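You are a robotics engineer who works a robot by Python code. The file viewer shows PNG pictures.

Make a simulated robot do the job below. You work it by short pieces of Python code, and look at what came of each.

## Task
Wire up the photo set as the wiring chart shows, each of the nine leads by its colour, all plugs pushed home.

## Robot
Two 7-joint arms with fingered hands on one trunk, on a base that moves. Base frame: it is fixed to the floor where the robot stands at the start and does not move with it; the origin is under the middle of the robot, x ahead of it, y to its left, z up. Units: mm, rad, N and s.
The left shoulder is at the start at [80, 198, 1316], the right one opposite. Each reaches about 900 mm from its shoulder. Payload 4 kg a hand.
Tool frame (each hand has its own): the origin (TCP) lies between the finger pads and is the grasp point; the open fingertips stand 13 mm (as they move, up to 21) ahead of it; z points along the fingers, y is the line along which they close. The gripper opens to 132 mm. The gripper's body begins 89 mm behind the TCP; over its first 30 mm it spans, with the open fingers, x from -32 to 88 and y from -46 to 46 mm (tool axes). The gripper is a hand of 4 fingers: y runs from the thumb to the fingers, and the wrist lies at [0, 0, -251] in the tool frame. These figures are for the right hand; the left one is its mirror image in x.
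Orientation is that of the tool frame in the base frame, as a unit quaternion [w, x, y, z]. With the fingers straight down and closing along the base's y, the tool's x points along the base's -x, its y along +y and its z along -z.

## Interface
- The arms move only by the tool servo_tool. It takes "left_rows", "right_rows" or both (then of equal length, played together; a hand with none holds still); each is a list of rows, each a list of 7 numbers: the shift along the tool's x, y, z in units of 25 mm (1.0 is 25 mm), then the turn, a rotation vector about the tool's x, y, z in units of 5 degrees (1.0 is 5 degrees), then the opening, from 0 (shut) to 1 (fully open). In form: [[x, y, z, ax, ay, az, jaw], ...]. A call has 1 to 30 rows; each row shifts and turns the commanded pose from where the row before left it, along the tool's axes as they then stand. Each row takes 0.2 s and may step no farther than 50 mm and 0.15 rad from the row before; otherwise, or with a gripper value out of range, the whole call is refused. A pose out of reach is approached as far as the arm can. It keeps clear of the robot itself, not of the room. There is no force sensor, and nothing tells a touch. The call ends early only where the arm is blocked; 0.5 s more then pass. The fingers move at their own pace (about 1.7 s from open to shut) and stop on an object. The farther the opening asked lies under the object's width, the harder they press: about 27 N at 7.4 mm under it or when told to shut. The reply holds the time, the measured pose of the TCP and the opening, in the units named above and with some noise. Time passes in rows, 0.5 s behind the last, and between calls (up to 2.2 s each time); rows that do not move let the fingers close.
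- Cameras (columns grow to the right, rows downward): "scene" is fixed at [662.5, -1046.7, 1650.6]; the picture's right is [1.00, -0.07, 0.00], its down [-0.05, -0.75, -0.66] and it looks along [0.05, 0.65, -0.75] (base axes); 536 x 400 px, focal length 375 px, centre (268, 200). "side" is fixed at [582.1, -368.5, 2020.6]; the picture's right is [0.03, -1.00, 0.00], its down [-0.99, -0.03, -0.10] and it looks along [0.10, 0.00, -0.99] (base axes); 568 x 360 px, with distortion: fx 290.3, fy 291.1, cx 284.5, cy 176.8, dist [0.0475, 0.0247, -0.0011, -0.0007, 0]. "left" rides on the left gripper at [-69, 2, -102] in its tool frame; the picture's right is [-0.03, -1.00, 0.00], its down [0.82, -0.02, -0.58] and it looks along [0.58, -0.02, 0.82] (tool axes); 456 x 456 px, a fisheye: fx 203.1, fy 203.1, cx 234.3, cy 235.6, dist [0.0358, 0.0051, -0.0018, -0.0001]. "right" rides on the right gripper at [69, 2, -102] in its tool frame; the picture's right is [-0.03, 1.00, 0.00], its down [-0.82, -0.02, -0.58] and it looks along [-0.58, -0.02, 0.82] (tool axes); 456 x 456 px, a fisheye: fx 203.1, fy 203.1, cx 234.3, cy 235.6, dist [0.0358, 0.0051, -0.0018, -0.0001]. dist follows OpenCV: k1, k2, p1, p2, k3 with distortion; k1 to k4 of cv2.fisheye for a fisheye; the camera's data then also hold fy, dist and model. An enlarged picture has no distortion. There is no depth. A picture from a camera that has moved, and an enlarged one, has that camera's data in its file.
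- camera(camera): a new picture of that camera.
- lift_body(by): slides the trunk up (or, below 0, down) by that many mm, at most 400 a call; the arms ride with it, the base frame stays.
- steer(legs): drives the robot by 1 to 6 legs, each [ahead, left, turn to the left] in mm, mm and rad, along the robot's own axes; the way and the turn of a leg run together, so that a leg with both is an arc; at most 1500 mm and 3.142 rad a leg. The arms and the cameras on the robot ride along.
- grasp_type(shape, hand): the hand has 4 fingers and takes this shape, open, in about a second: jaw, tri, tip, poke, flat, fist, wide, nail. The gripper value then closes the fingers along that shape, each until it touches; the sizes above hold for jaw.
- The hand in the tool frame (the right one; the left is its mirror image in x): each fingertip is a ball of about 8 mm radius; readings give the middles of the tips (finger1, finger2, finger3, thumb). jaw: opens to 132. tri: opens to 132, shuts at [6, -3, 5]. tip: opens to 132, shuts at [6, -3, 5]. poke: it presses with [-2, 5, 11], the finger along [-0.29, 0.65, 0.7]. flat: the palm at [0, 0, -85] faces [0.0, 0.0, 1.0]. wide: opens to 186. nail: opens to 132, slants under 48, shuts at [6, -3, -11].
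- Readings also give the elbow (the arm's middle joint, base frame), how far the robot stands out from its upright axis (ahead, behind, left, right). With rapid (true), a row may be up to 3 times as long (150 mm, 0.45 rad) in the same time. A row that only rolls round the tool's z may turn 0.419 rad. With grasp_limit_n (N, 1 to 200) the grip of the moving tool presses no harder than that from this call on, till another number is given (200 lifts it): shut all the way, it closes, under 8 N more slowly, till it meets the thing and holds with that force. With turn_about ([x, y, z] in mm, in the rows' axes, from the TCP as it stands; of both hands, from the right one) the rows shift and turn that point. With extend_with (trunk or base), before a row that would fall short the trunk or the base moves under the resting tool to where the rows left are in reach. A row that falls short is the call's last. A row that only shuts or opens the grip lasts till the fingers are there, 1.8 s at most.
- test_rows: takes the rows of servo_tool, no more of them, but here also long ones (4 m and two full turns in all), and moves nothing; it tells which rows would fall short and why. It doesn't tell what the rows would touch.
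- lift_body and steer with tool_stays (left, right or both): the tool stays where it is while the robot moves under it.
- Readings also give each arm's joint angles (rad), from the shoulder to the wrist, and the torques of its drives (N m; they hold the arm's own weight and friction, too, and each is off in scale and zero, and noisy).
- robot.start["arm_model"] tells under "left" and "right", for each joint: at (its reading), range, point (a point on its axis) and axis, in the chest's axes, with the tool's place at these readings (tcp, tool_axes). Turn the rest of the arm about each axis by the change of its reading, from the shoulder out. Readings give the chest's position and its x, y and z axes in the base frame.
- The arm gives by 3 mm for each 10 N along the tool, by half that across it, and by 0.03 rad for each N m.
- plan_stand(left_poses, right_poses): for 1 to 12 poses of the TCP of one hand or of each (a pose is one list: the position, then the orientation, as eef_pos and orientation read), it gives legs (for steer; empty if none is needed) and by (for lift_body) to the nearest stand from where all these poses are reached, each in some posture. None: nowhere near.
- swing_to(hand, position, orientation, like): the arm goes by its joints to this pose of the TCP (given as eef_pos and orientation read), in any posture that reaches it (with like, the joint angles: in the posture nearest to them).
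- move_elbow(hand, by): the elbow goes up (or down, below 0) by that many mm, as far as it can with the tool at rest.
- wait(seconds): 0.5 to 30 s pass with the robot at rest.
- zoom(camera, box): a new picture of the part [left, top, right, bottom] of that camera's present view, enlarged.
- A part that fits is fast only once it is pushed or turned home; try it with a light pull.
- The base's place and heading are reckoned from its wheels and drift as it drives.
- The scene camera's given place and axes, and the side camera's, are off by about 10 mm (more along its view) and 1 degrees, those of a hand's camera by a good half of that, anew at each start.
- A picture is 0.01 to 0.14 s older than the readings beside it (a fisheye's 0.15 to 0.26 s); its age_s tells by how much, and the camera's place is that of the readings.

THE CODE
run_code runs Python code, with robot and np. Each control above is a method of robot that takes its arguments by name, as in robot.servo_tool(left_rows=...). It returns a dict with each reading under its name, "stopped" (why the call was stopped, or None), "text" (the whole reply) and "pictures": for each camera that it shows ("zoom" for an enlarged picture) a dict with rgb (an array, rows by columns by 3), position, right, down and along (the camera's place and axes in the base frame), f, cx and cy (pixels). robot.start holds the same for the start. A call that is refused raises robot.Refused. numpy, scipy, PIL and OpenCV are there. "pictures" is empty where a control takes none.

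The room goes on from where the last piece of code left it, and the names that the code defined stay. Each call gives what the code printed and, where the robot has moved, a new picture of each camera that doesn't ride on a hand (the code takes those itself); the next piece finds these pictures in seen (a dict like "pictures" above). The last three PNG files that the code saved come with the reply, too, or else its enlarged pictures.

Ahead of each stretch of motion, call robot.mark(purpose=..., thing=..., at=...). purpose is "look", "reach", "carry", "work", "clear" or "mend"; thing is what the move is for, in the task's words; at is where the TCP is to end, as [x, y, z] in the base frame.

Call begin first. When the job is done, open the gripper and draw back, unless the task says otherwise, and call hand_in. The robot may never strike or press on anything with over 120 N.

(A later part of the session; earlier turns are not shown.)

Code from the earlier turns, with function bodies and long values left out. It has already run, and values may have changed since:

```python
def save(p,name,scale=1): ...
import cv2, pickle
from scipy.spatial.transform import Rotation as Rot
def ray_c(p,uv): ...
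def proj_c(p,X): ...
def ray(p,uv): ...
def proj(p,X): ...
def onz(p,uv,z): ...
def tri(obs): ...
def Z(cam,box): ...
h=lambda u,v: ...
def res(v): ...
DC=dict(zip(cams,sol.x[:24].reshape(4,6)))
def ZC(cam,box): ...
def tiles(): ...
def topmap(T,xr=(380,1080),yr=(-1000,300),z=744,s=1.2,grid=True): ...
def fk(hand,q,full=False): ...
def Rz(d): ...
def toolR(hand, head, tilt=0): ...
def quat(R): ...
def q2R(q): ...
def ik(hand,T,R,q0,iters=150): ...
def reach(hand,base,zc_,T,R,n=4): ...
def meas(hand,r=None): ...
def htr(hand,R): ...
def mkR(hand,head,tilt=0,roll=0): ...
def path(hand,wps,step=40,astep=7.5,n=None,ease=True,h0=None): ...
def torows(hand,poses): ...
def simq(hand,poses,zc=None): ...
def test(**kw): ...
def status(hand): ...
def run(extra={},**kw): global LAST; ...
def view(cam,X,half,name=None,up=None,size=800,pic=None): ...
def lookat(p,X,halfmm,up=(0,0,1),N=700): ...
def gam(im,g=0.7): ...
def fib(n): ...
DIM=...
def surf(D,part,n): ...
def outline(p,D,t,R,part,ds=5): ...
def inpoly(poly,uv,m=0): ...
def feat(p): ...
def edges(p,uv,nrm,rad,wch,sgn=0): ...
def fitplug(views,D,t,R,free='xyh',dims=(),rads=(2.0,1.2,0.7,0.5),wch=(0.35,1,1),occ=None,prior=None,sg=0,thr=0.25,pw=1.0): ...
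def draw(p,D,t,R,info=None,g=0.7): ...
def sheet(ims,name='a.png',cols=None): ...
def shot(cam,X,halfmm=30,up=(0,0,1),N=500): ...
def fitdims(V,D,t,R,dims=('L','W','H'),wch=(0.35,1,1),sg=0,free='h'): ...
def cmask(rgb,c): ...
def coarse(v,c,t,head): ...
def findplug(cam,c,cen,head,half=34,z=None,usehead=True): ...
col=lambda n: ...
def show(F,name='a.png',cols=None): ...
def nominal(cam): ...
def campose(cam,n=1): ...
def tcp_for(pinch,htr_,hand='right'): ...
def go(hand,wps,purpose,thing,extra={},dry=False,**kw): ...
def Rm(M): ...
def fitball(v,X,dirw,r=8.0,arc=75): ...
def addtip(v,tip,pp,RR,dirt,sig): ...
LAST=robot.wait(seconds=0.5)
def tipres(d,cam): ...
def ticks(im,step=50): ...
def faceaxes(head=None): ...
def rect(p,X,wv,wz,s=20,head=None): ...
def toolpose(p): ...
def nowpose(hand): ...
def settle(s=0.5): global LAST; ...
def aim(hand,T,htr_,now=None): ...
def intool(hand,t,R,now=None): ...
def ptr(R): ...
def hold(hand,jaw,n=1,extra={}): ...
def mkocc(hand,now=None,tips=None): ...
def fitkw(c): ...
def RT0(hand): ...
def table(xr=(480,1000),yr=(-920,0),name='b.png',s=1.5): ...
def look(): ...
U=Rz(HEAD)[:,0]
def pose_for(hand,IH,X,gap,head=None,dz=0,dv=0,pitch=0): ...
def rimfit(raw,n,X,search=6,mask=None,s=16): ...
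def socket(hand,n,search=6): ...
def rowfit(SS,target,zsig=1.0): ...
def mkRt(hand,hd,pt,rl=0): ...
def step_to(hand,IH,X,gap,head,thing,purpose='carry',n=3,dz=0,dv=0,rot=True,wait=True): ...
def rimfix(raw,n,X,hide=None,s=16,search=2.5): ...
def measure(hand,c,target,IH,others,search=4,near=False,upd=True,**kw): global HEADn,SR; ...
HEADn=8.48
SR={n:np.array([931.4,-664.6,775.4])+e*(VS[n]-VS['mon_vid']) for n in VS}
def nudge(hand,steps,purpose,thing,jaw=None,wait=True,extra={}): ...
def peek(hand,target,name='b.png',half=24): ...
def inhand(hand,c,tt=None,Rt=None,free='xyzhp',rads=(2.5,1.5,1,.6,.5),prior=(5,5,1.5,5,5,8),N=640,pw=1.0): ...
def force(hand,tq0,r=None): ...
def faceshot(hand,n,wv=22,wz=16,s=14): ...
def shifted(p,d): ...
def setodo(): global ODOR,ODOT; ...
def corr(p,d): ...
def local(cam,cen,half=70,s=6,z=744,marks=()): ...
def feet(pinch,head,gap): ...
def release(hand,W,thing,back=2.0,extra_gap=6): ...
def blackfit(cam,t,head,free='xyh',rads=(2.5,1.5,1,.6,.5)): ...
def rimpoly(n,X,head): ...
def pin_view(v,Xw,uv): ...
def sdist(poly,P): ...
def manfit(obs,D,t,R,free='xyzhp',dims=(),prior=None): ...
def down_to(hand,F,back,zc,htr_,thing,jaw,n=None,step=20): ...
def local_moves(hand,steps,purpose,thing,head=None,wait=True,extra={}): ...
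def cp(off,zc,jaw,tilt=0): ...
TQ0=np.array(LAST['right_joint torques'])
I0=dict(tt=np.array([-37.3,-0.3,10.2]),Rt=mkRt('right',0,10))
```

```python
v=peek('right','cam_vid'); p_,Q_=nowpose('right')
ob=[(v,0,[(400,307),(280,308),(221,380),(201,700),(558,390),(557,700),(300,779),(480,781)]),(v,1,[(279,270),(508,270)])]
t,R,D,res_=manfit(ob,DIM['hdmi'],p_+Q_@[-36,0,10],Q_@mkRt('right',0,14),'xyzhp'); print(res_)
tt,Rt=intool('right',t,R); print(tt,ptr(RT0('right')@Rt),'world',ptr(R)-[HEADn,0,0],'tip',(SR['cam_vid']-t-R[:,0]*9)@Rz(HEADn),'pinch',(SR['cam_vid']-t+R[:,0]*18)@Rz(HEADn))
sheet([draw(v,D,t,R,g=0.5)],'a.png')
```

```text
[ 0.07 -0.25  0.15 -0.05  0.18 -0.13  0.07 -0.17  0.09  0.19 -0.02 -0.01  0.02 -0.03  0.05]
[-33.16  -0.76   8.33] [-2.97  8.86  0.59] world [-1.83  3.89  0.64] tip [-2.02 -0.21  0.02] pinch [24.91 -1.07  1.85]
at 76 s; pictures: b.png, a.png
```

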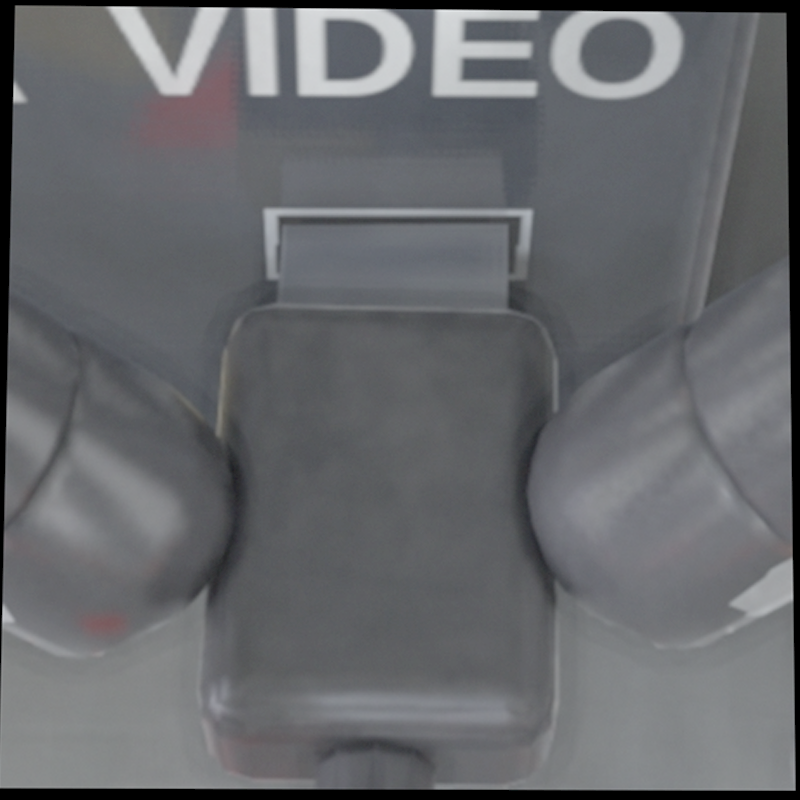

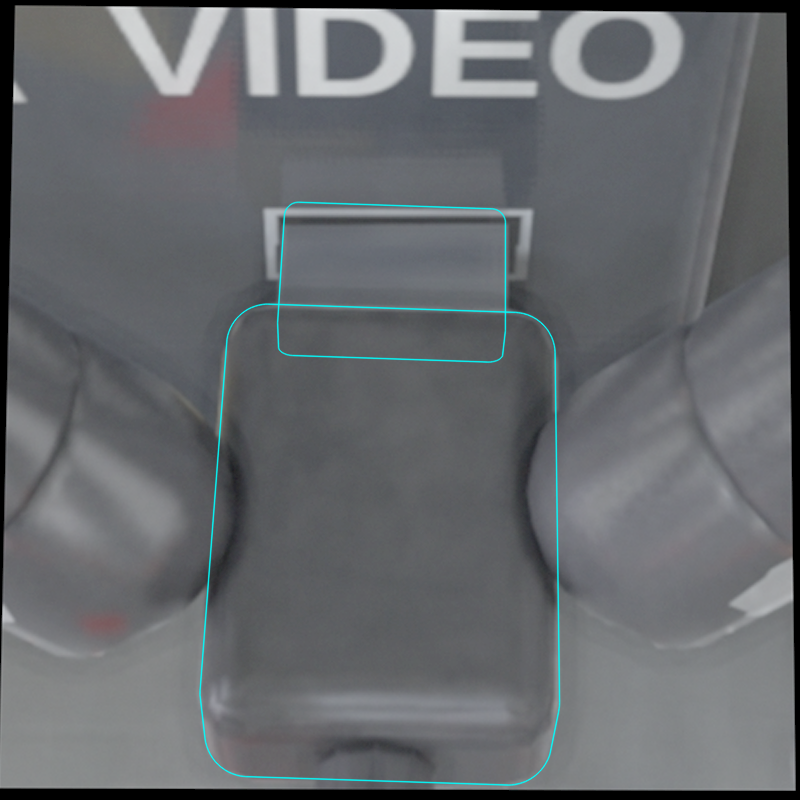

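```python
nudge('right',[(0,0,0,0.0),(0,0,0,0.0)],'work','black lead plug into CAMERA VIDEO'); print(force('right',TQ0))
peek('right','cam_vid'); sheet([ticks(faceshot('right','cam_vid'))],'a.png')
```

```text
right t 77.7 pos [ 882.3 -603.6  786.1] htr [ 9.66 -5.03  0.31] cmd-meas [ 0.06 -4.07  0.8 ] gap 4.8 q [0.223, 0.293, 0.279, 1.122, 2.325, 2.224, 0.396] chest [356.6, -306.5, 1318.2]
torq [-1.17, 13.82, 10.27, 5.05, 0.12, 0.51, -0.17] tips [[18.0, 3.8, 4.3], [-17.7, 14.2, 4.3], [-18.5, -15.1, 5.3], [18.8, -5.3, 2.8]]
[0.61 1.17 0.5 ]
at 78 s; pictures: scene, side, b.png, a.png
```

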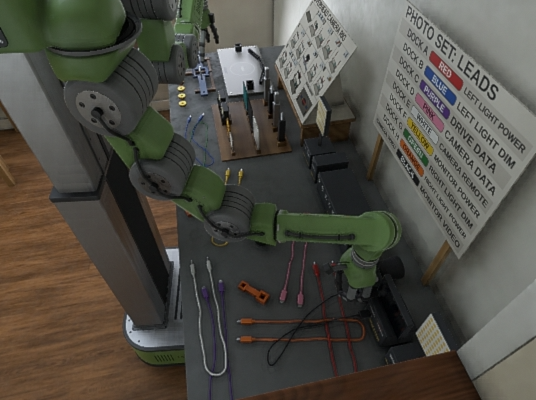

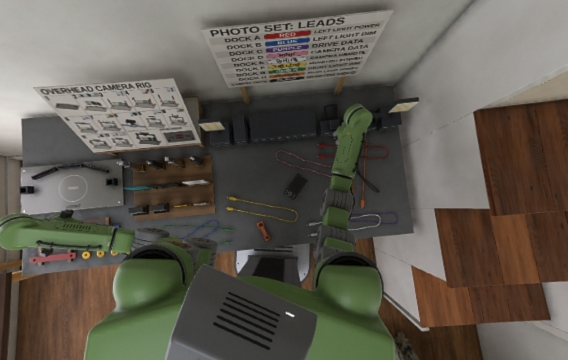

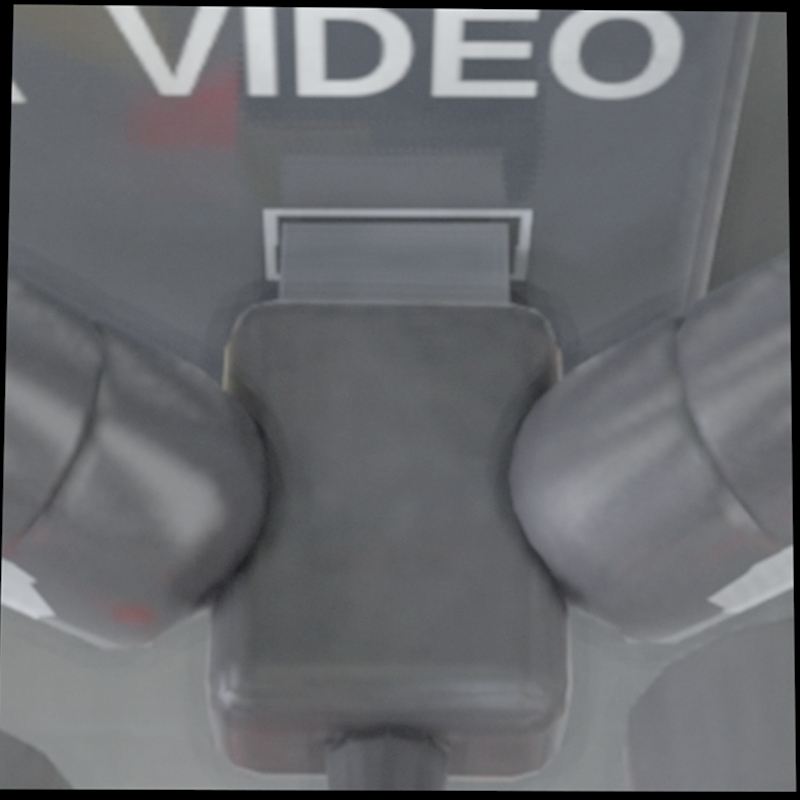

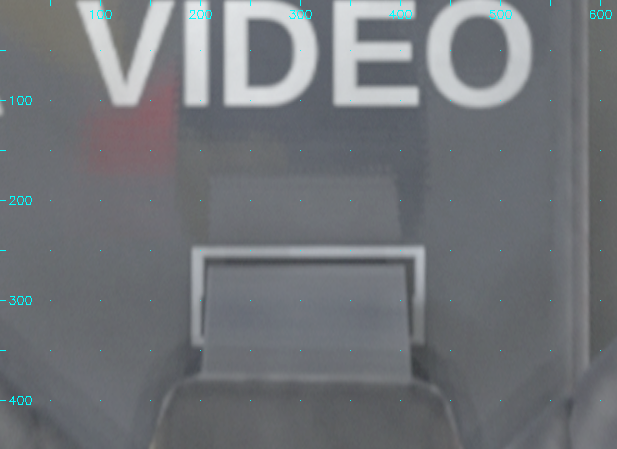

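```python
nudge('right',[(1.5,0,1.5),(4,0,1.5),(7,0,1.5),(10,0,1.5)],'work','black lead plug into CAMERA VIDEO'); print(force('right',TQ0))
peek('right','cam_vid'); sheet([ticks(faceshot('right','cam_vid'))],'a.png')
```

```text
right t 79.5 pos [ 885.1 -603.3  788.3] htr [ 9.67 -5.6   0.47] cmd-meas [ 7.15 -2.89  0.1 ] gap 4.9 q [0.218, 0.326, 0.267, 1.091, 2.325, 2.222, 0.403] chest [353.2, -307.0, 1316.6]
torq [-3.14, 20.01, 14.94, 7.08, 1.12, -0.65, 0.02] tips [[18.0, 3.8, 4.3], [-17.7, 14.2, 4.3], [-18.5, -15.1, 5.3], [18.8, -5.3, 2.8]]
[13.27  0.84 -1.21]
at 79 s; pictures: scene, side, b.png, a.png
```

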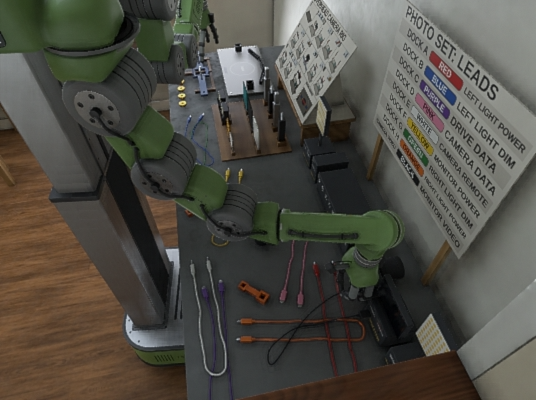

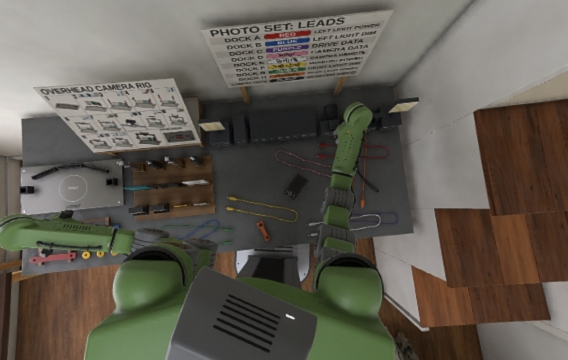

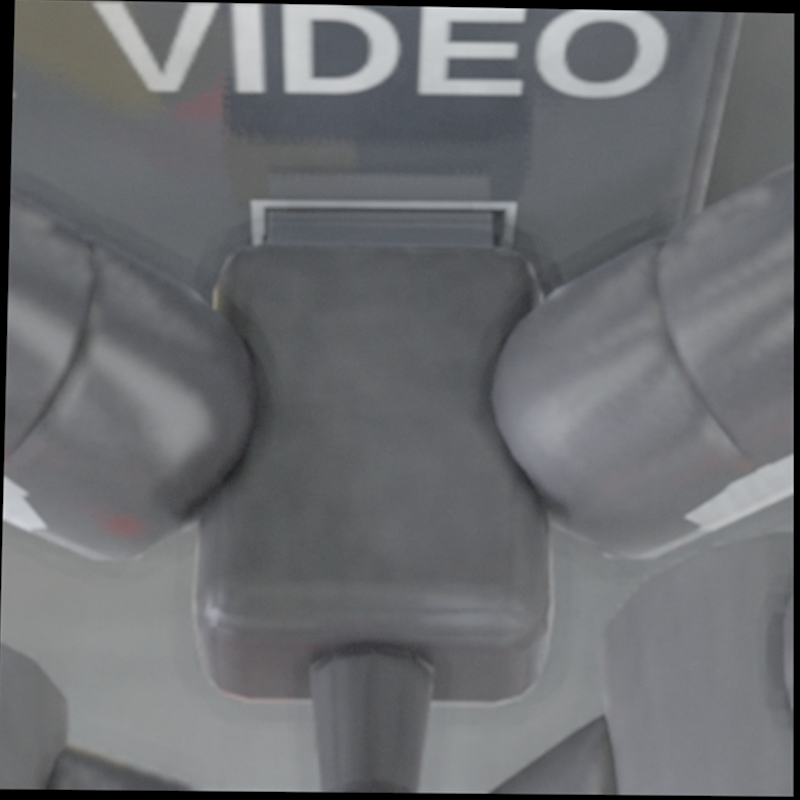

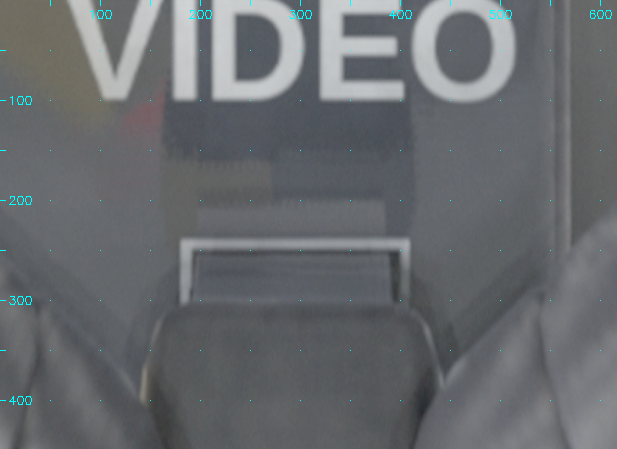

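```python
nudge('right',[(2.5,0,0),(5,0,0),(7,0,0),(8.5,0,0)],'work','black lead plug into CAMERA VIDEO'); print(force('right',TQ0))
f0=faceshot('right','cam_vid'); peek('right','cam_vid'); sheet([ticks(f0)],'a.png')
```

```text
right t 80.9 pos [ 892.1 -603.7  785.8] htr [ 9.57 -5.7   0.59] cmd-meas [ 8.55 -1.23  2.6 ] gap 4.9 q [0.215, 0.358, 0.25, 1.061, 2.337, 2.203, 0.421] chest [352.4, -305.0, 1317.7]
torq [-3.7, 23.06, 17.33, 8.44, 1.74, -1.47, -0.08] tips [[18.0, 3.8, 4.3], [-17.7, 14.2, 4.3], [-18.5, -15.1, 5.3], [18.8, -5.3, 2.8]]
[20.49  0.39 -2.55]
at 81 s; pictures: scene, side, b.png, a.png
```

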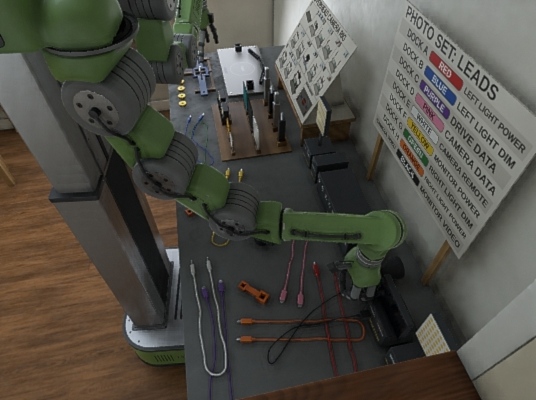

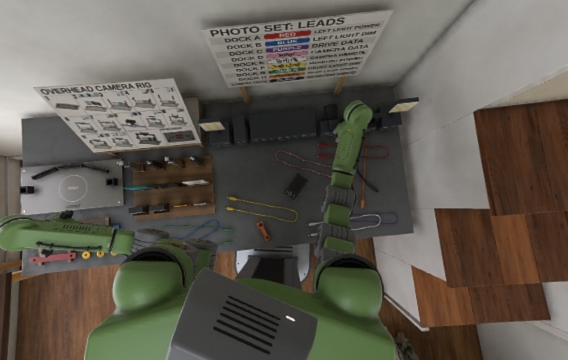

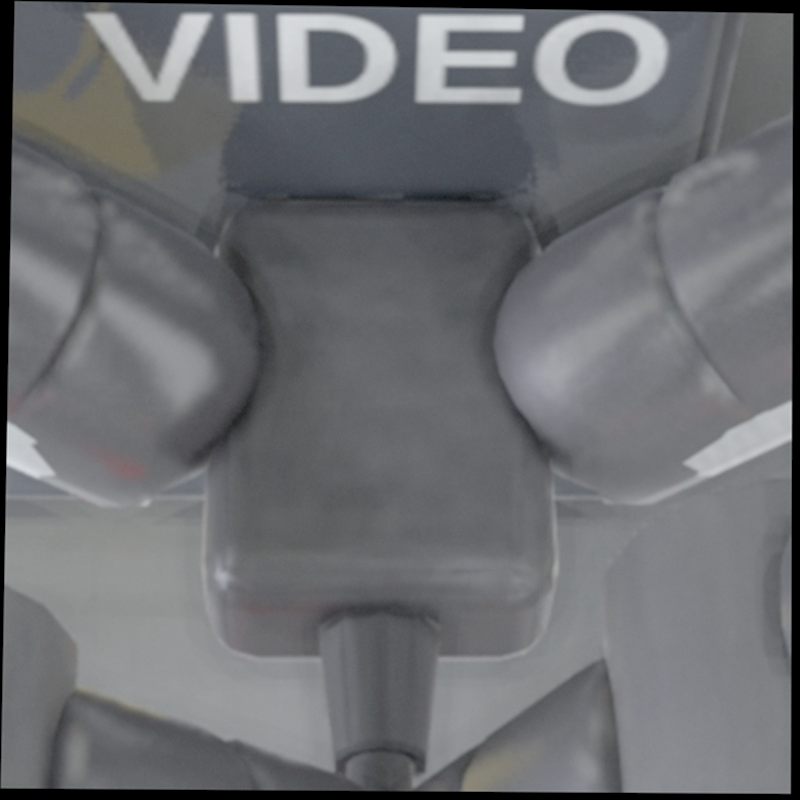

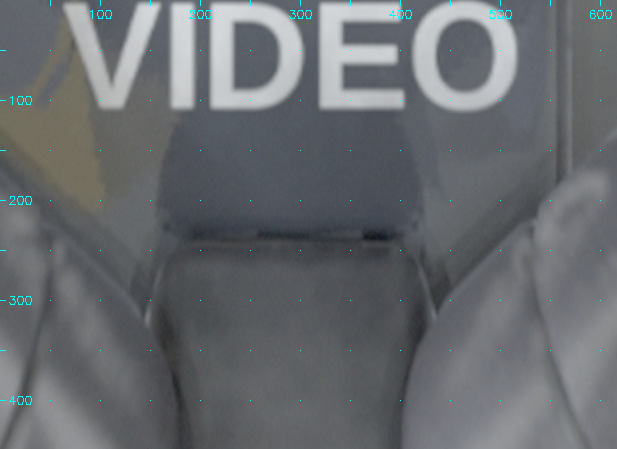

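```python
nudge('right',[(-4,0,0),(-9,0,0),(-13,0,0)],'work','black lead plug, light pull'); print(force('right',TQ0)); f1=faceshot('right','cam_vid')
nudge('right',[(1.5,0,0),(1.5,0,0,26/132)],'clear','black lead plug in CAMERA VIDEO'); print(force('right',TQ0)); f2=faceshot('right','cam_vid')
sheet([ticks(f) for f in (f0,f1,f2)],'a.png'); peek('right','cam_vid')
```

```text
right t 82.2 pos [ 890.7 -604.9  788.3] htr [ 9.79 -5.14  0.44] cmd-meas [-2.9  -1.95  0.1 ] gap 4.8 q [0.22, 0.316, 0.274, 1.103, 2.327, 2.222, 0.401] chest [358.4, -305.2, 1316.6]
torq [-0.37, 13.47, 11.37, 4.53, -0.52, 0.79, -0.04] tips [[18.0, 3.8, 4.3], [-17.7, 14.2, 4.3], [-18.5, -15.1, 5.3], [18.8, -5.3, 2.8]]
[-3.7   0.4   3.61]
right t 83.7 pos [ 889.8 -603.5  788.3] htr [ 9.78 -5.03  0.43] cmd-meas [-0.52 -3.13  0.1 ] gap 27.0 q [0.218, 0.319, 0.272, 1.101, 2.328, 2.218, 0.405] chest [356.2, -305.9, 1317.0]
torq [-1.18, 14.01, 10.32, 4.3, -0.15, 0.27, -0.01] tips [[17.9, 21.3, 5.3], [-17.5, 20.6, 4.9], [-18.5, -21.5, 5.1], [19.4, -21.3, 5.2]]
[ 1.56  0.11 -1.7 ]
at 84 s; pictures: scene, side, a.png, b.png
```

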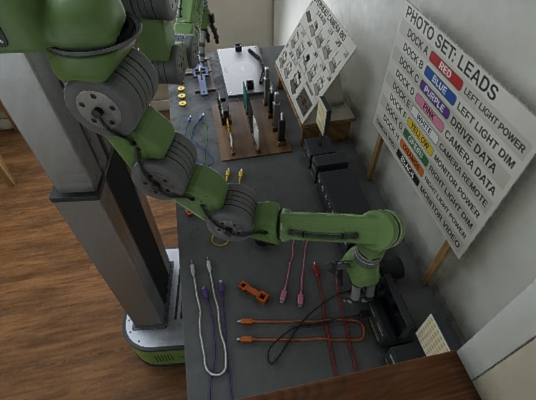

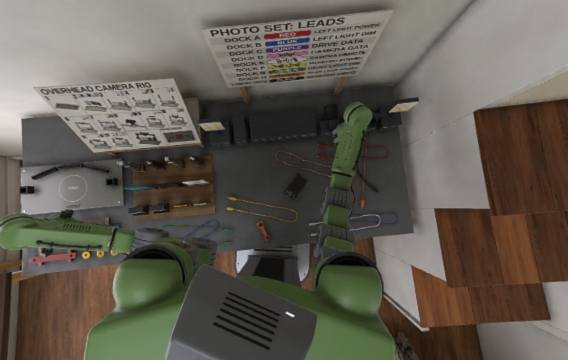

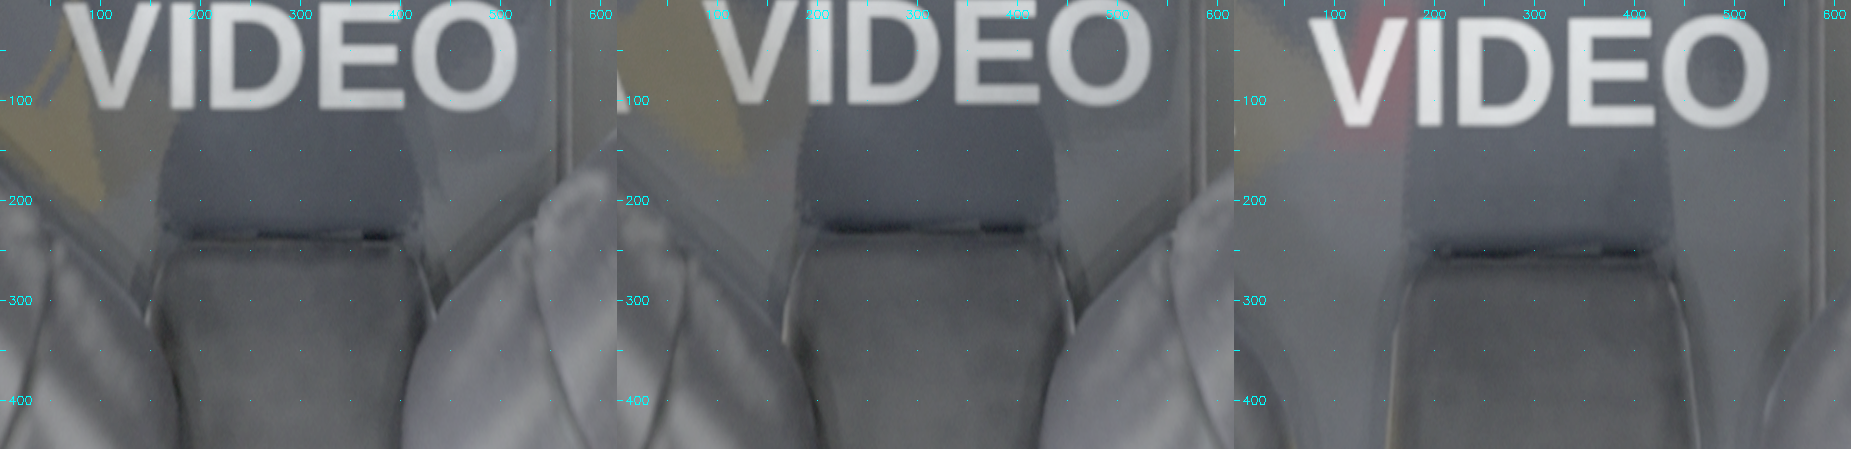

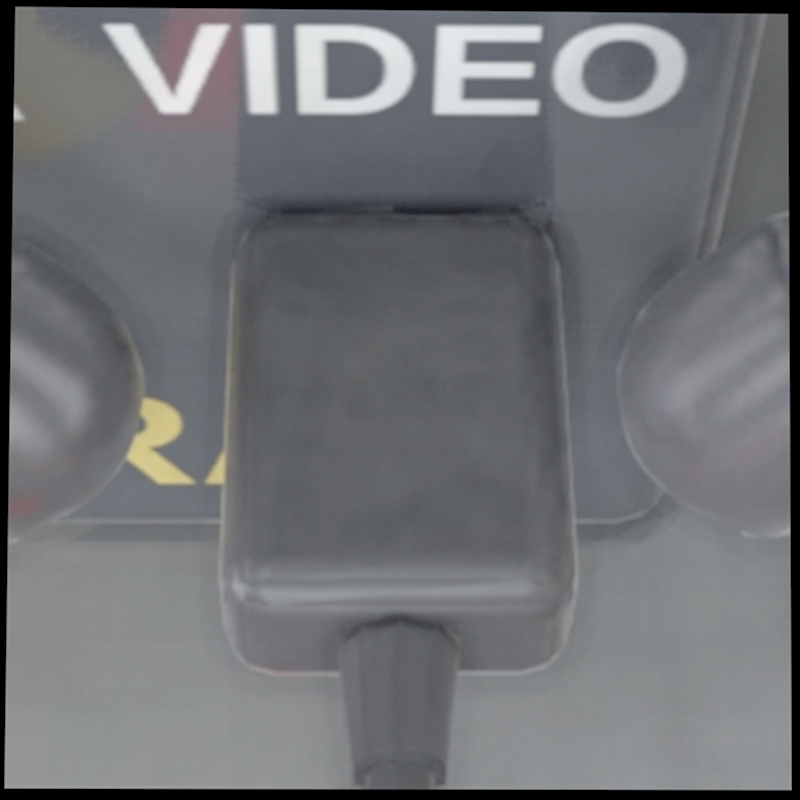

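```python
J=26/132
local_moves('right',[(0,0,7),(-1,0,20)],'clear','black lead plug in CAMERA VIDEO',wait=False)
T=tcp_for(SR['mon_vid']-Rz(HEADn)[:,0]*19+[0,0,28],(HEADn,0,0))
go('right',[(T,(HEADn,0),J)],'mend','black lead plug in MONITOR VIDEO',step=25); settle()
sheet([ticks(faceshot('right','mon_vid')),gam(shot('right',SR['mon_vid']-U*10,24,U,N=600)['rgb'],0.5)],'a.png')
sheet([gam(shot(c,SR['cam_vid']-U*10,24,(1,0,0) if c=='side' else (0,0,1),N=600)['rgb'],0.5) for c in ('side','right','scene')],'b.png')
```

```text
right t 84.6 pos [ 889.4 -602.6  808.3] htr [ 9.66 -4.91  0.42] cmd-meas [-1.1 -4.2  0.1] gap 27.0 q [0.22, 0.291, 0.328, 1.127, 2.267, 2.313, 0.34] chest [356.0, -305.8, 1317.0]
right t 85.9 pos [ 894.  -667.   810.7] htr [ 8.6   0.33 -0.25] cmd-meas [ 0.14 -3.08 -0.91] gap 27.0 q [0.358, 0.305, 0.305, 1.15, 2.372, 2.189, 0.307] chest [356.2, -306.4, 1317.0]
at 86 s; pictures: scene, side, a.png, b.png
```

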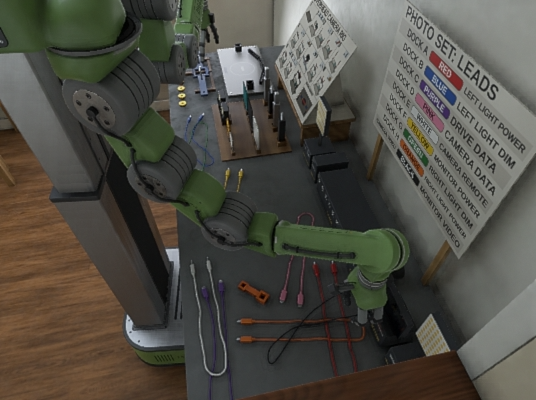

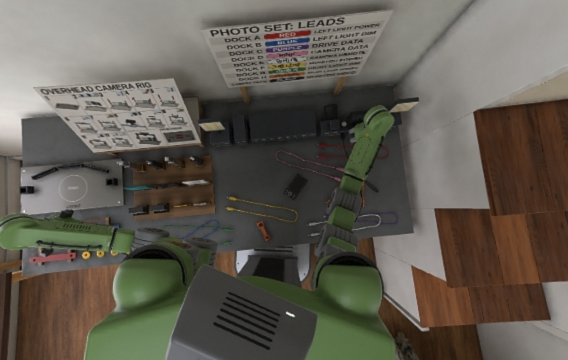

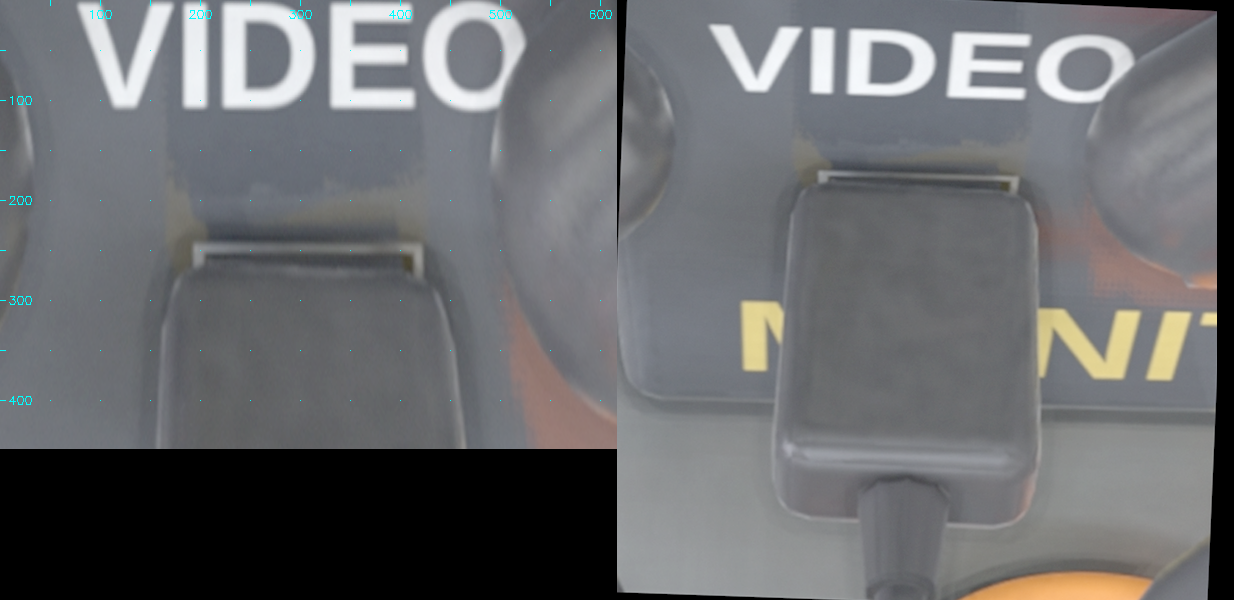

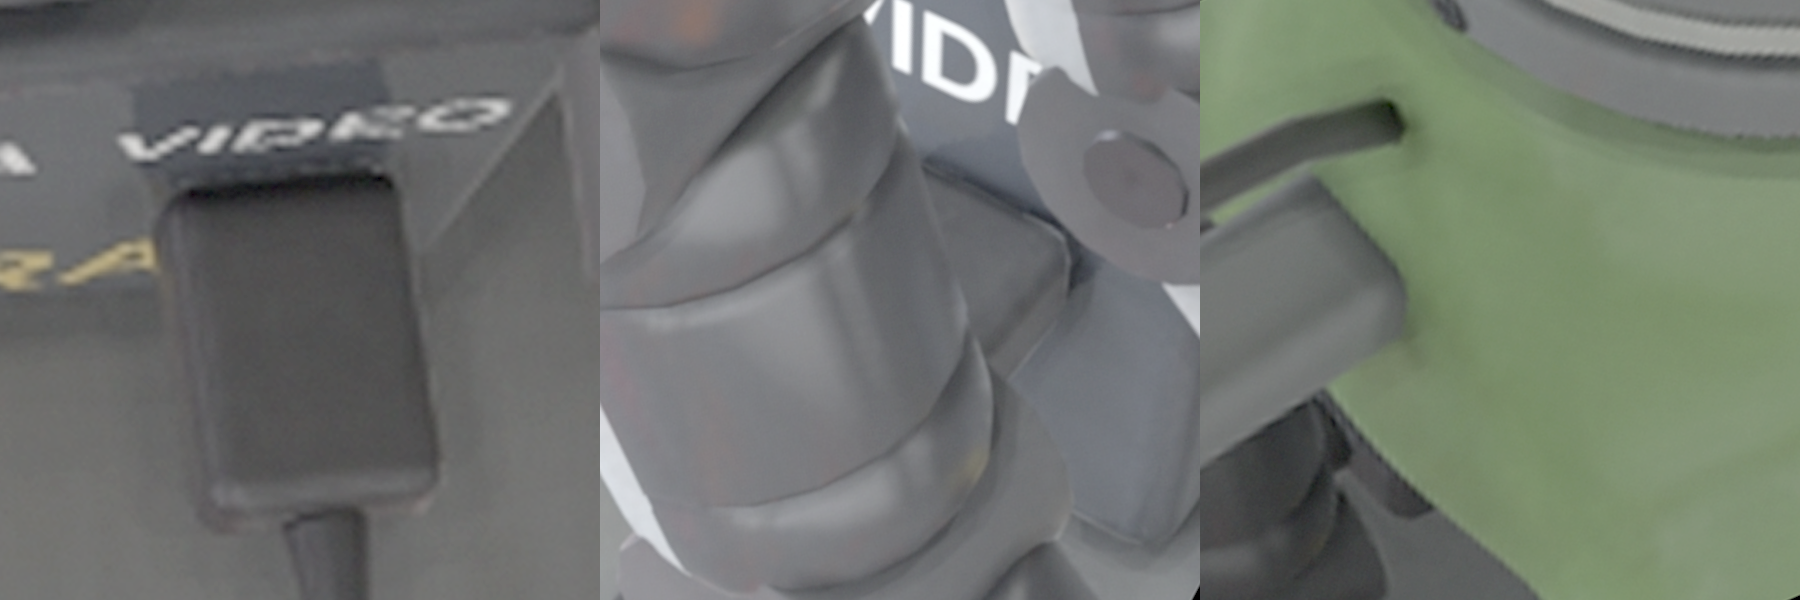

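```python
Un=Rz(HEADn)[:,0]
T,A_=aim('right',tcp_for(SR['mon_vid']-Un*19+[0,0,2],(HEADn,0,0)),(HEADn,0,0))
go('right',[(T,A_,J)],'mend','black lead plug in MONITOR VIDEO',step=15); settle(); TQ0=np.array(LAST['right_joint torques'])
sheet([gam(shot('right',SR['mon_vid']-U*10,26,U,N=600)['rgb'],0.5)],'b.png')
v=shot('right',SR['mon_vid'],20,N=16); print(intool('right',SR['mon_vid'],np.eye(3))[0])
```

```text
right t 87.7 pos [ 895.7 -672.8  782.8] htr [ 8.49  0.21 -0.25] cmd-meas [-1.75 -1.48  0.43] gap 27.0 q [0.365, 0.347, 0.234, 1.094, 2.449, 2.056, 0.377] chest [356.2, -306.2, 1317.0]
[-36.6    0.39   6.09]
at 88 s; pictures: scene, side, b.png
```

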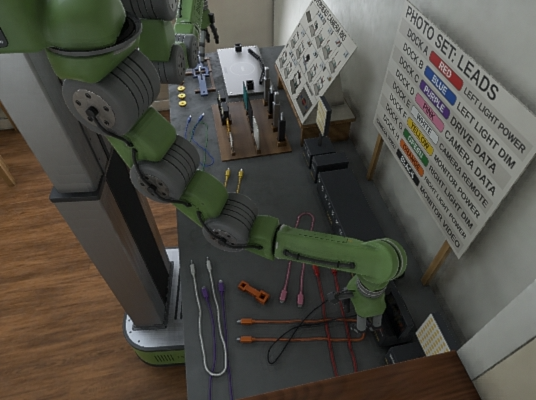

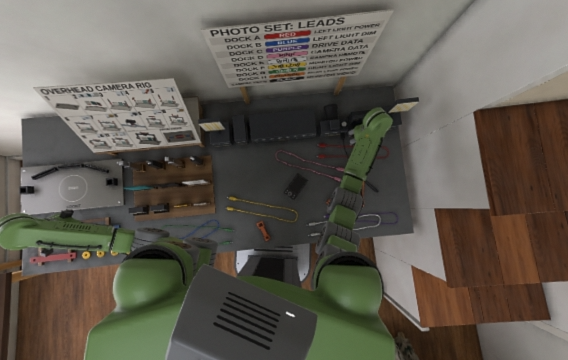

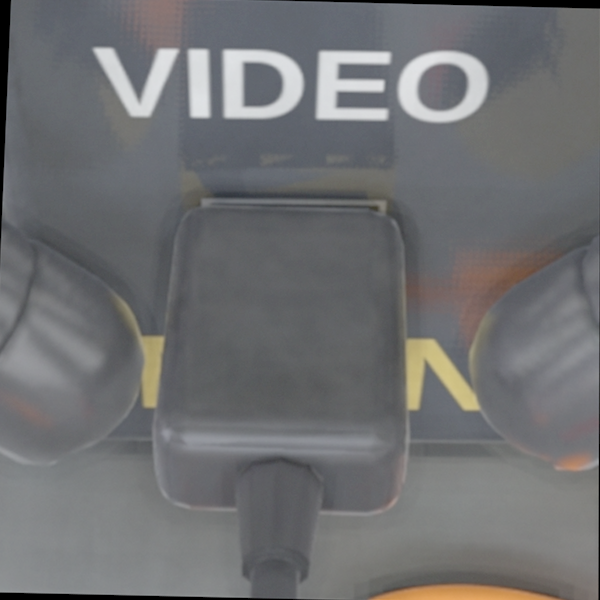

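```python
nudge('right',[(0,1,0,0.0),(0,1,0,0.0),(0,1,0,0.0),(4,1,0,0.0),(8,1,0,0.0),(12,1,0,0.0)],'mend','black lead plug in MONITOR VIDEO'); print(force('right',TQ0)); f0=faceshot('right','mon_vid')
nudge('right',[(-4,0,0),(-8,0,0),(-11.5,0,0)],'work','black lead plug, light pull'); print(force('right',TQ0)); f1=faceshot('right','mon_vid')
nudge('right',[(1.5,0,0),(1.5,0,0,26/132)],'clear','black lead plug in MONITOR VIDEO'); print(force('right',TQ0)); f2=faceshot('right','mon_vid')
sheet([ticks(f) for f in (f0,f1,f2)],'a.png'); peek('right','mon_vid')
```

```text
right t 90.5 pos [ 905.1 -669.8  779.9] htr [ 8.38 -0.09  0.35] cmd-meas [ 0.57 -1.71  3.33] gap 0.0 q [0.356, 0.4, 0.206, 1.042, 2.47, 2.026, 0.405] chest [354.5, -306.0, 1316.6]
torq [-2.84, 18.15, 13.0, 6.68, 1.07, -0.22, -0.25] tips [[18.0, 6.9, 5.0], [-17.8, 15.0, 4.7], [-18.1, -14.6, 5.1], [20.2, 1.6, 3.7]]
[7.5  0.19 1.48]
right t 92.9 pos [ 897.9 -669.   782.1] htr [8.49 0.01 0.11] cmd-meas [-3.61 -4.22  1.13] gap 0.0 q [0.365, 0.353, 0.232, 1.087, 2.456, 2.056, 0.379] chest [355.9, -306.7, 1316.7]
torq [-0.37, 13.88, 9.79, 4.27, 0.05, 0.4, 0.0] tips [[18.2, 7.4, 6.0], [-18.5, 14.5, 4.6], [-18.0, -15.4, 5.7], [18.8, 0.0, 3.9]]
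[-0.42 -0.33 -0.09]
right t 95.9 pos [ 896.7 -670.3  783.1] htr [8.49 0.01 0.11] cmd-meas [-0.92 -2.7   0.13] gap 25.6 q [0.365, 0.349, 0.236, 1.091, 2.45, 2.063, 0.374] chest [357.6, -305.8, 1317.1]
torq [-0.77, 13.75, 10.89, 3.83, -0.02, 0.24, -0.06] tips [[18.1, 20.7, 5.0], [-18.1, 20.8, 5.7], [-17.6, -20.8, 6.5], [17.7, -21.3, 4.7]]
[ 0.61 -0.79 -1.27]
at 96 s; pictures: scene, side, a.png, b.png
```

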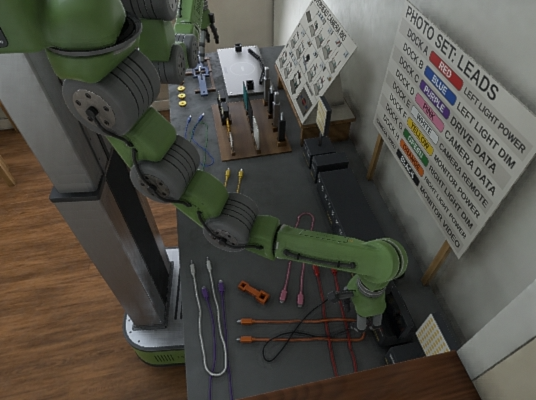

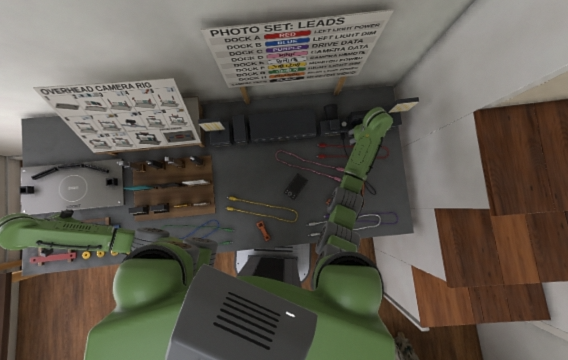

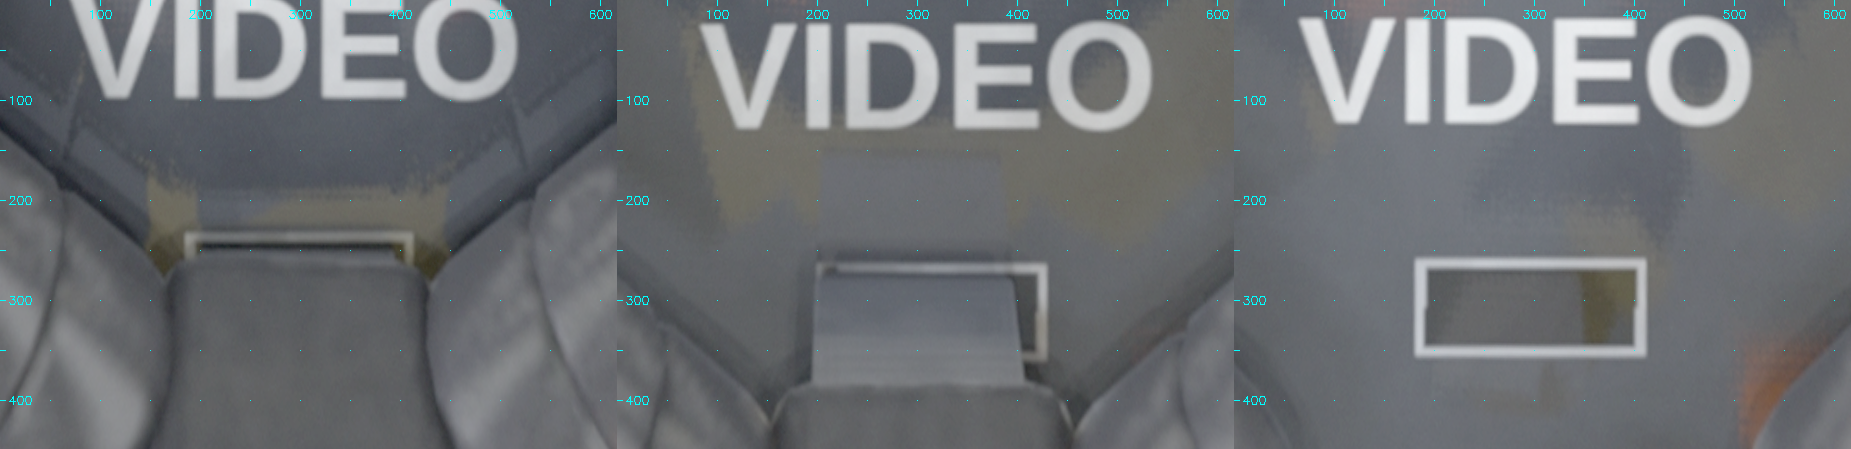

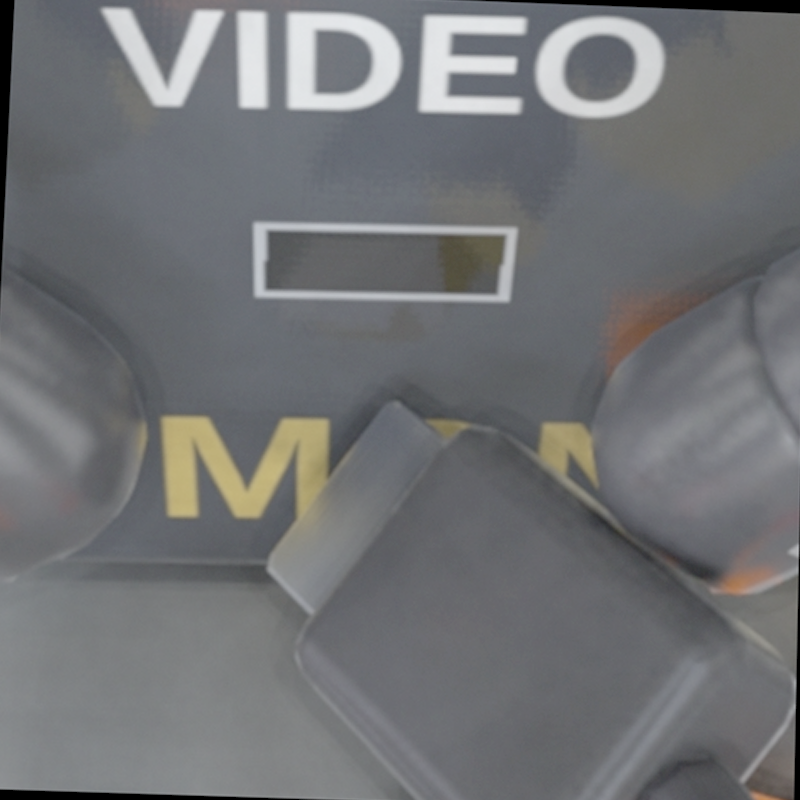

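```python
save(nominal('right'),'a.png',2)
X=SR['mon_vid']-Un*30+[0,0,-20]
sheet([gam(shot(c,X,70,(1,0,0) if c=='side' else U if c=='right' else (0,0,1),N=640)['rgb'],0.55) for c in ('right','scene','side')],'b.png')
```

```text
at 96 s; pictures: a.png, b.png
```

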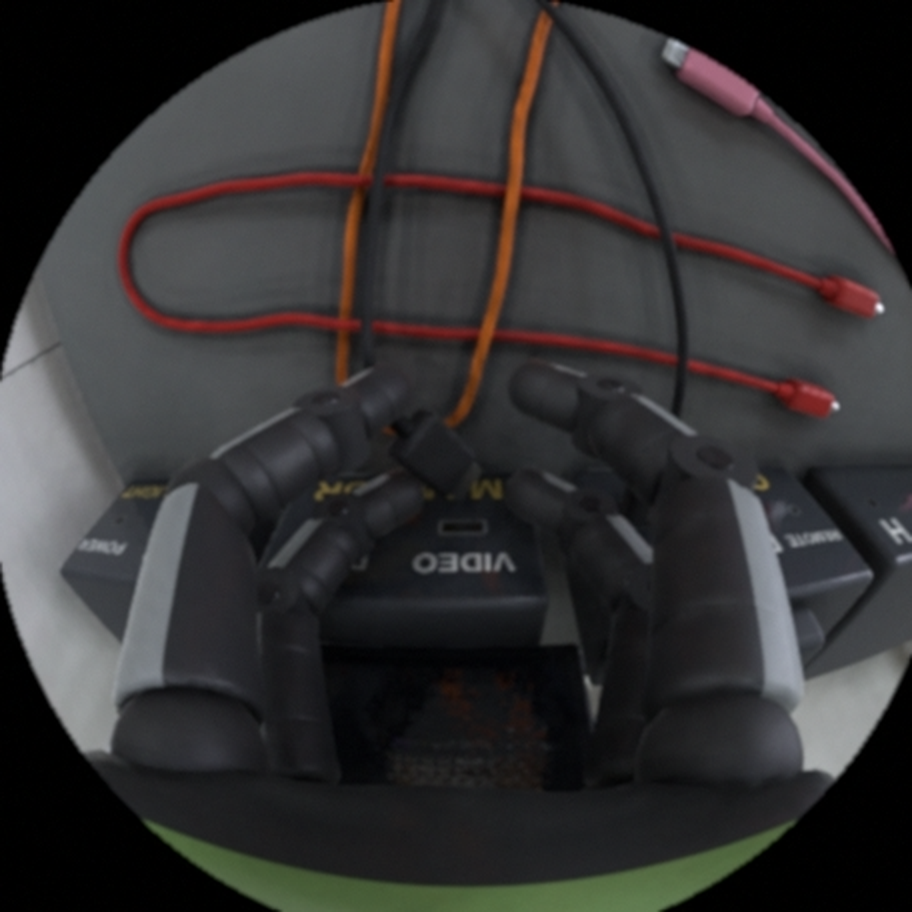

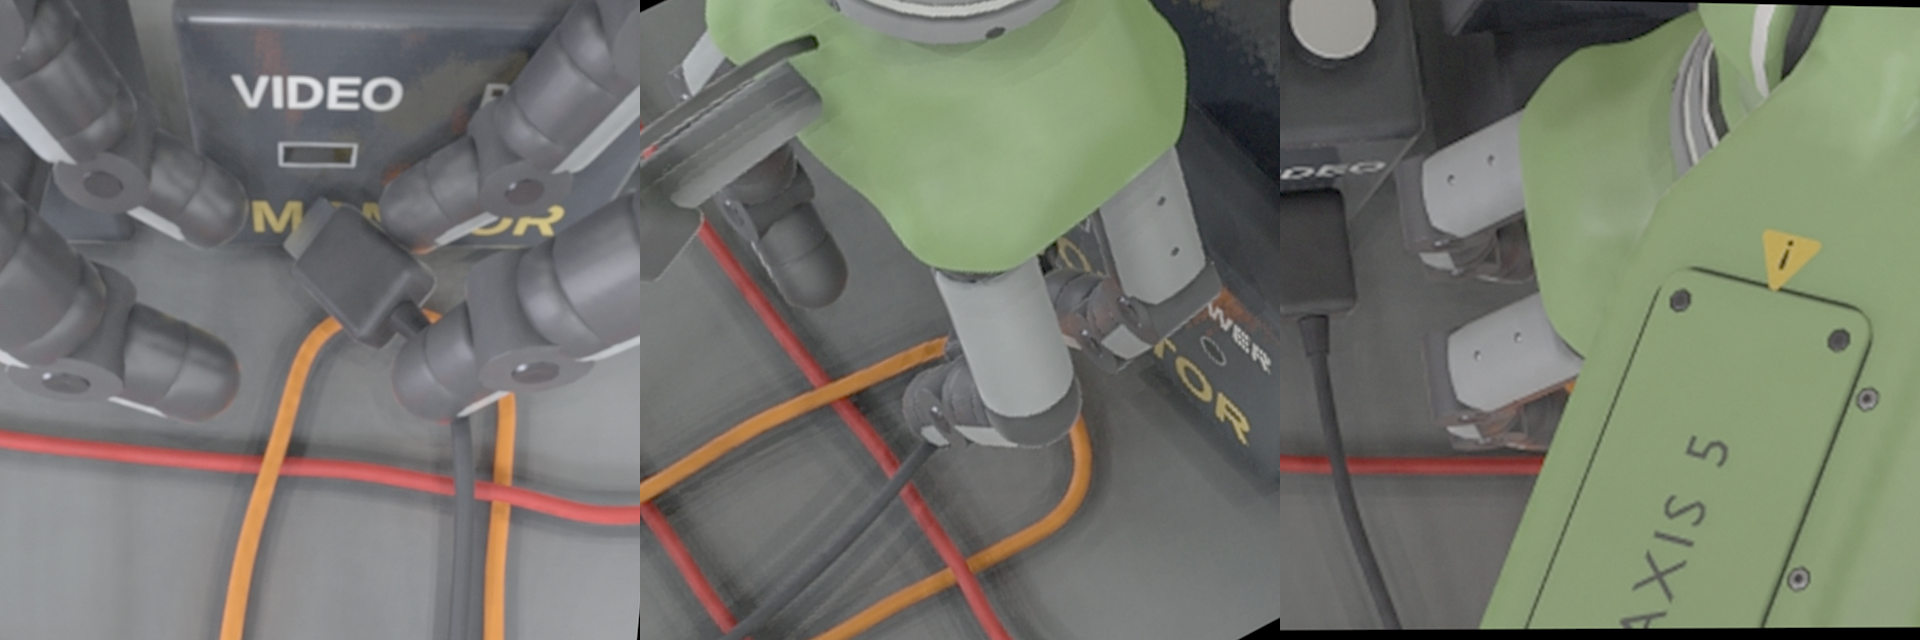

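```python
v=shot('right',np.array([912,-675,752.]),30,U,N=800); sheet([ticks(gam(v['rgb'],0.5))],'a.png')
p=corr(nominal('right'),DC['right']); print(onz(p,[h(368,360),h(372,300),h(380,200),h(400,80)],744))
```

```text
[[ 884.89 -703.81  744.  ]
 [ 862.97 -703.07  744.  ]
 [ 829.55 -702.52  744.  ]
 [ 789.99 -700.33  744.  ]]
at 96 s; pictures: a.png
```

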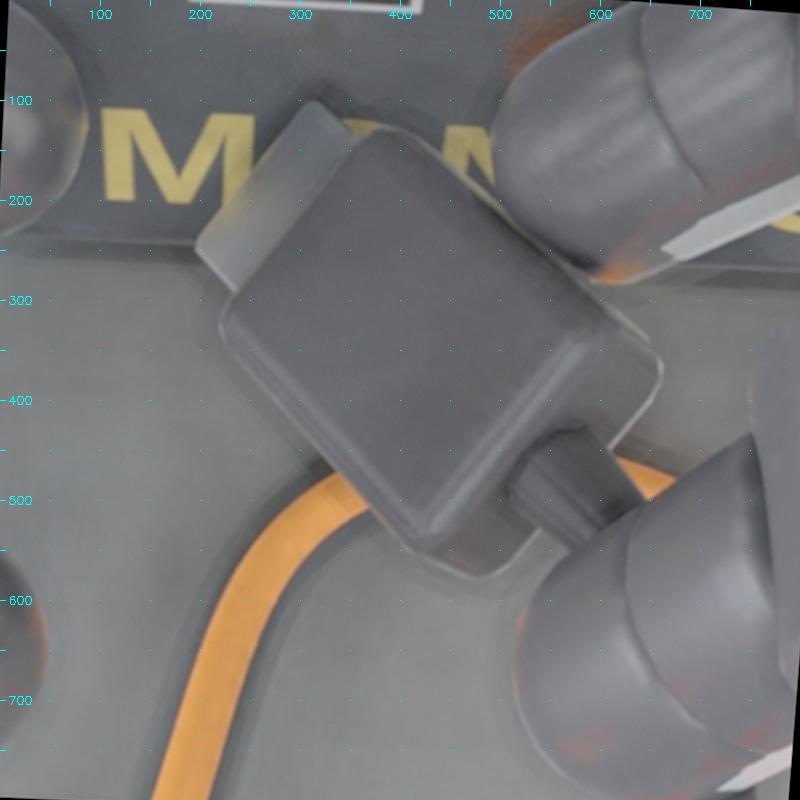

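```python
ob=[(v,0,[(219,325),(300,432),(400,541),(480,577),(635,420),(662,375),(620,310),(450,160),(390,126)]),(v,1,[(195,248),(255,165),(312,100),(215,272),(335,116)])]
out=[]
for rl in (-30,0,30):
    R0=Rot.from_euler('ZYX',[50,10,rl],degrees=True).as_matrix(); t0=onz(v,(300,225),757)[0]
    t,R,D,res_=manfit(ob,DIM['hdmi'],t0,R0,'xyzhpr'); print(t,ptr(R),np.abs(res_).mean().round(3)); out.append(draw(v,D,t,R,g=0.5))
sheet([cv2.resize(o,(600,600)) for o in out],'a.png')
```

```text
[ 916.42 -667.97  764.43] [ 40.   -18.72 -33.09] 0.097
[ 916.42 -667.96  764.45] [ 39.95 -18.74 -32.74] 0.113
[ 916.41 -667.94  764.46] [ 39.89 -18.71 -31.98] 0.127
at 96 s; pictures: a.png
```

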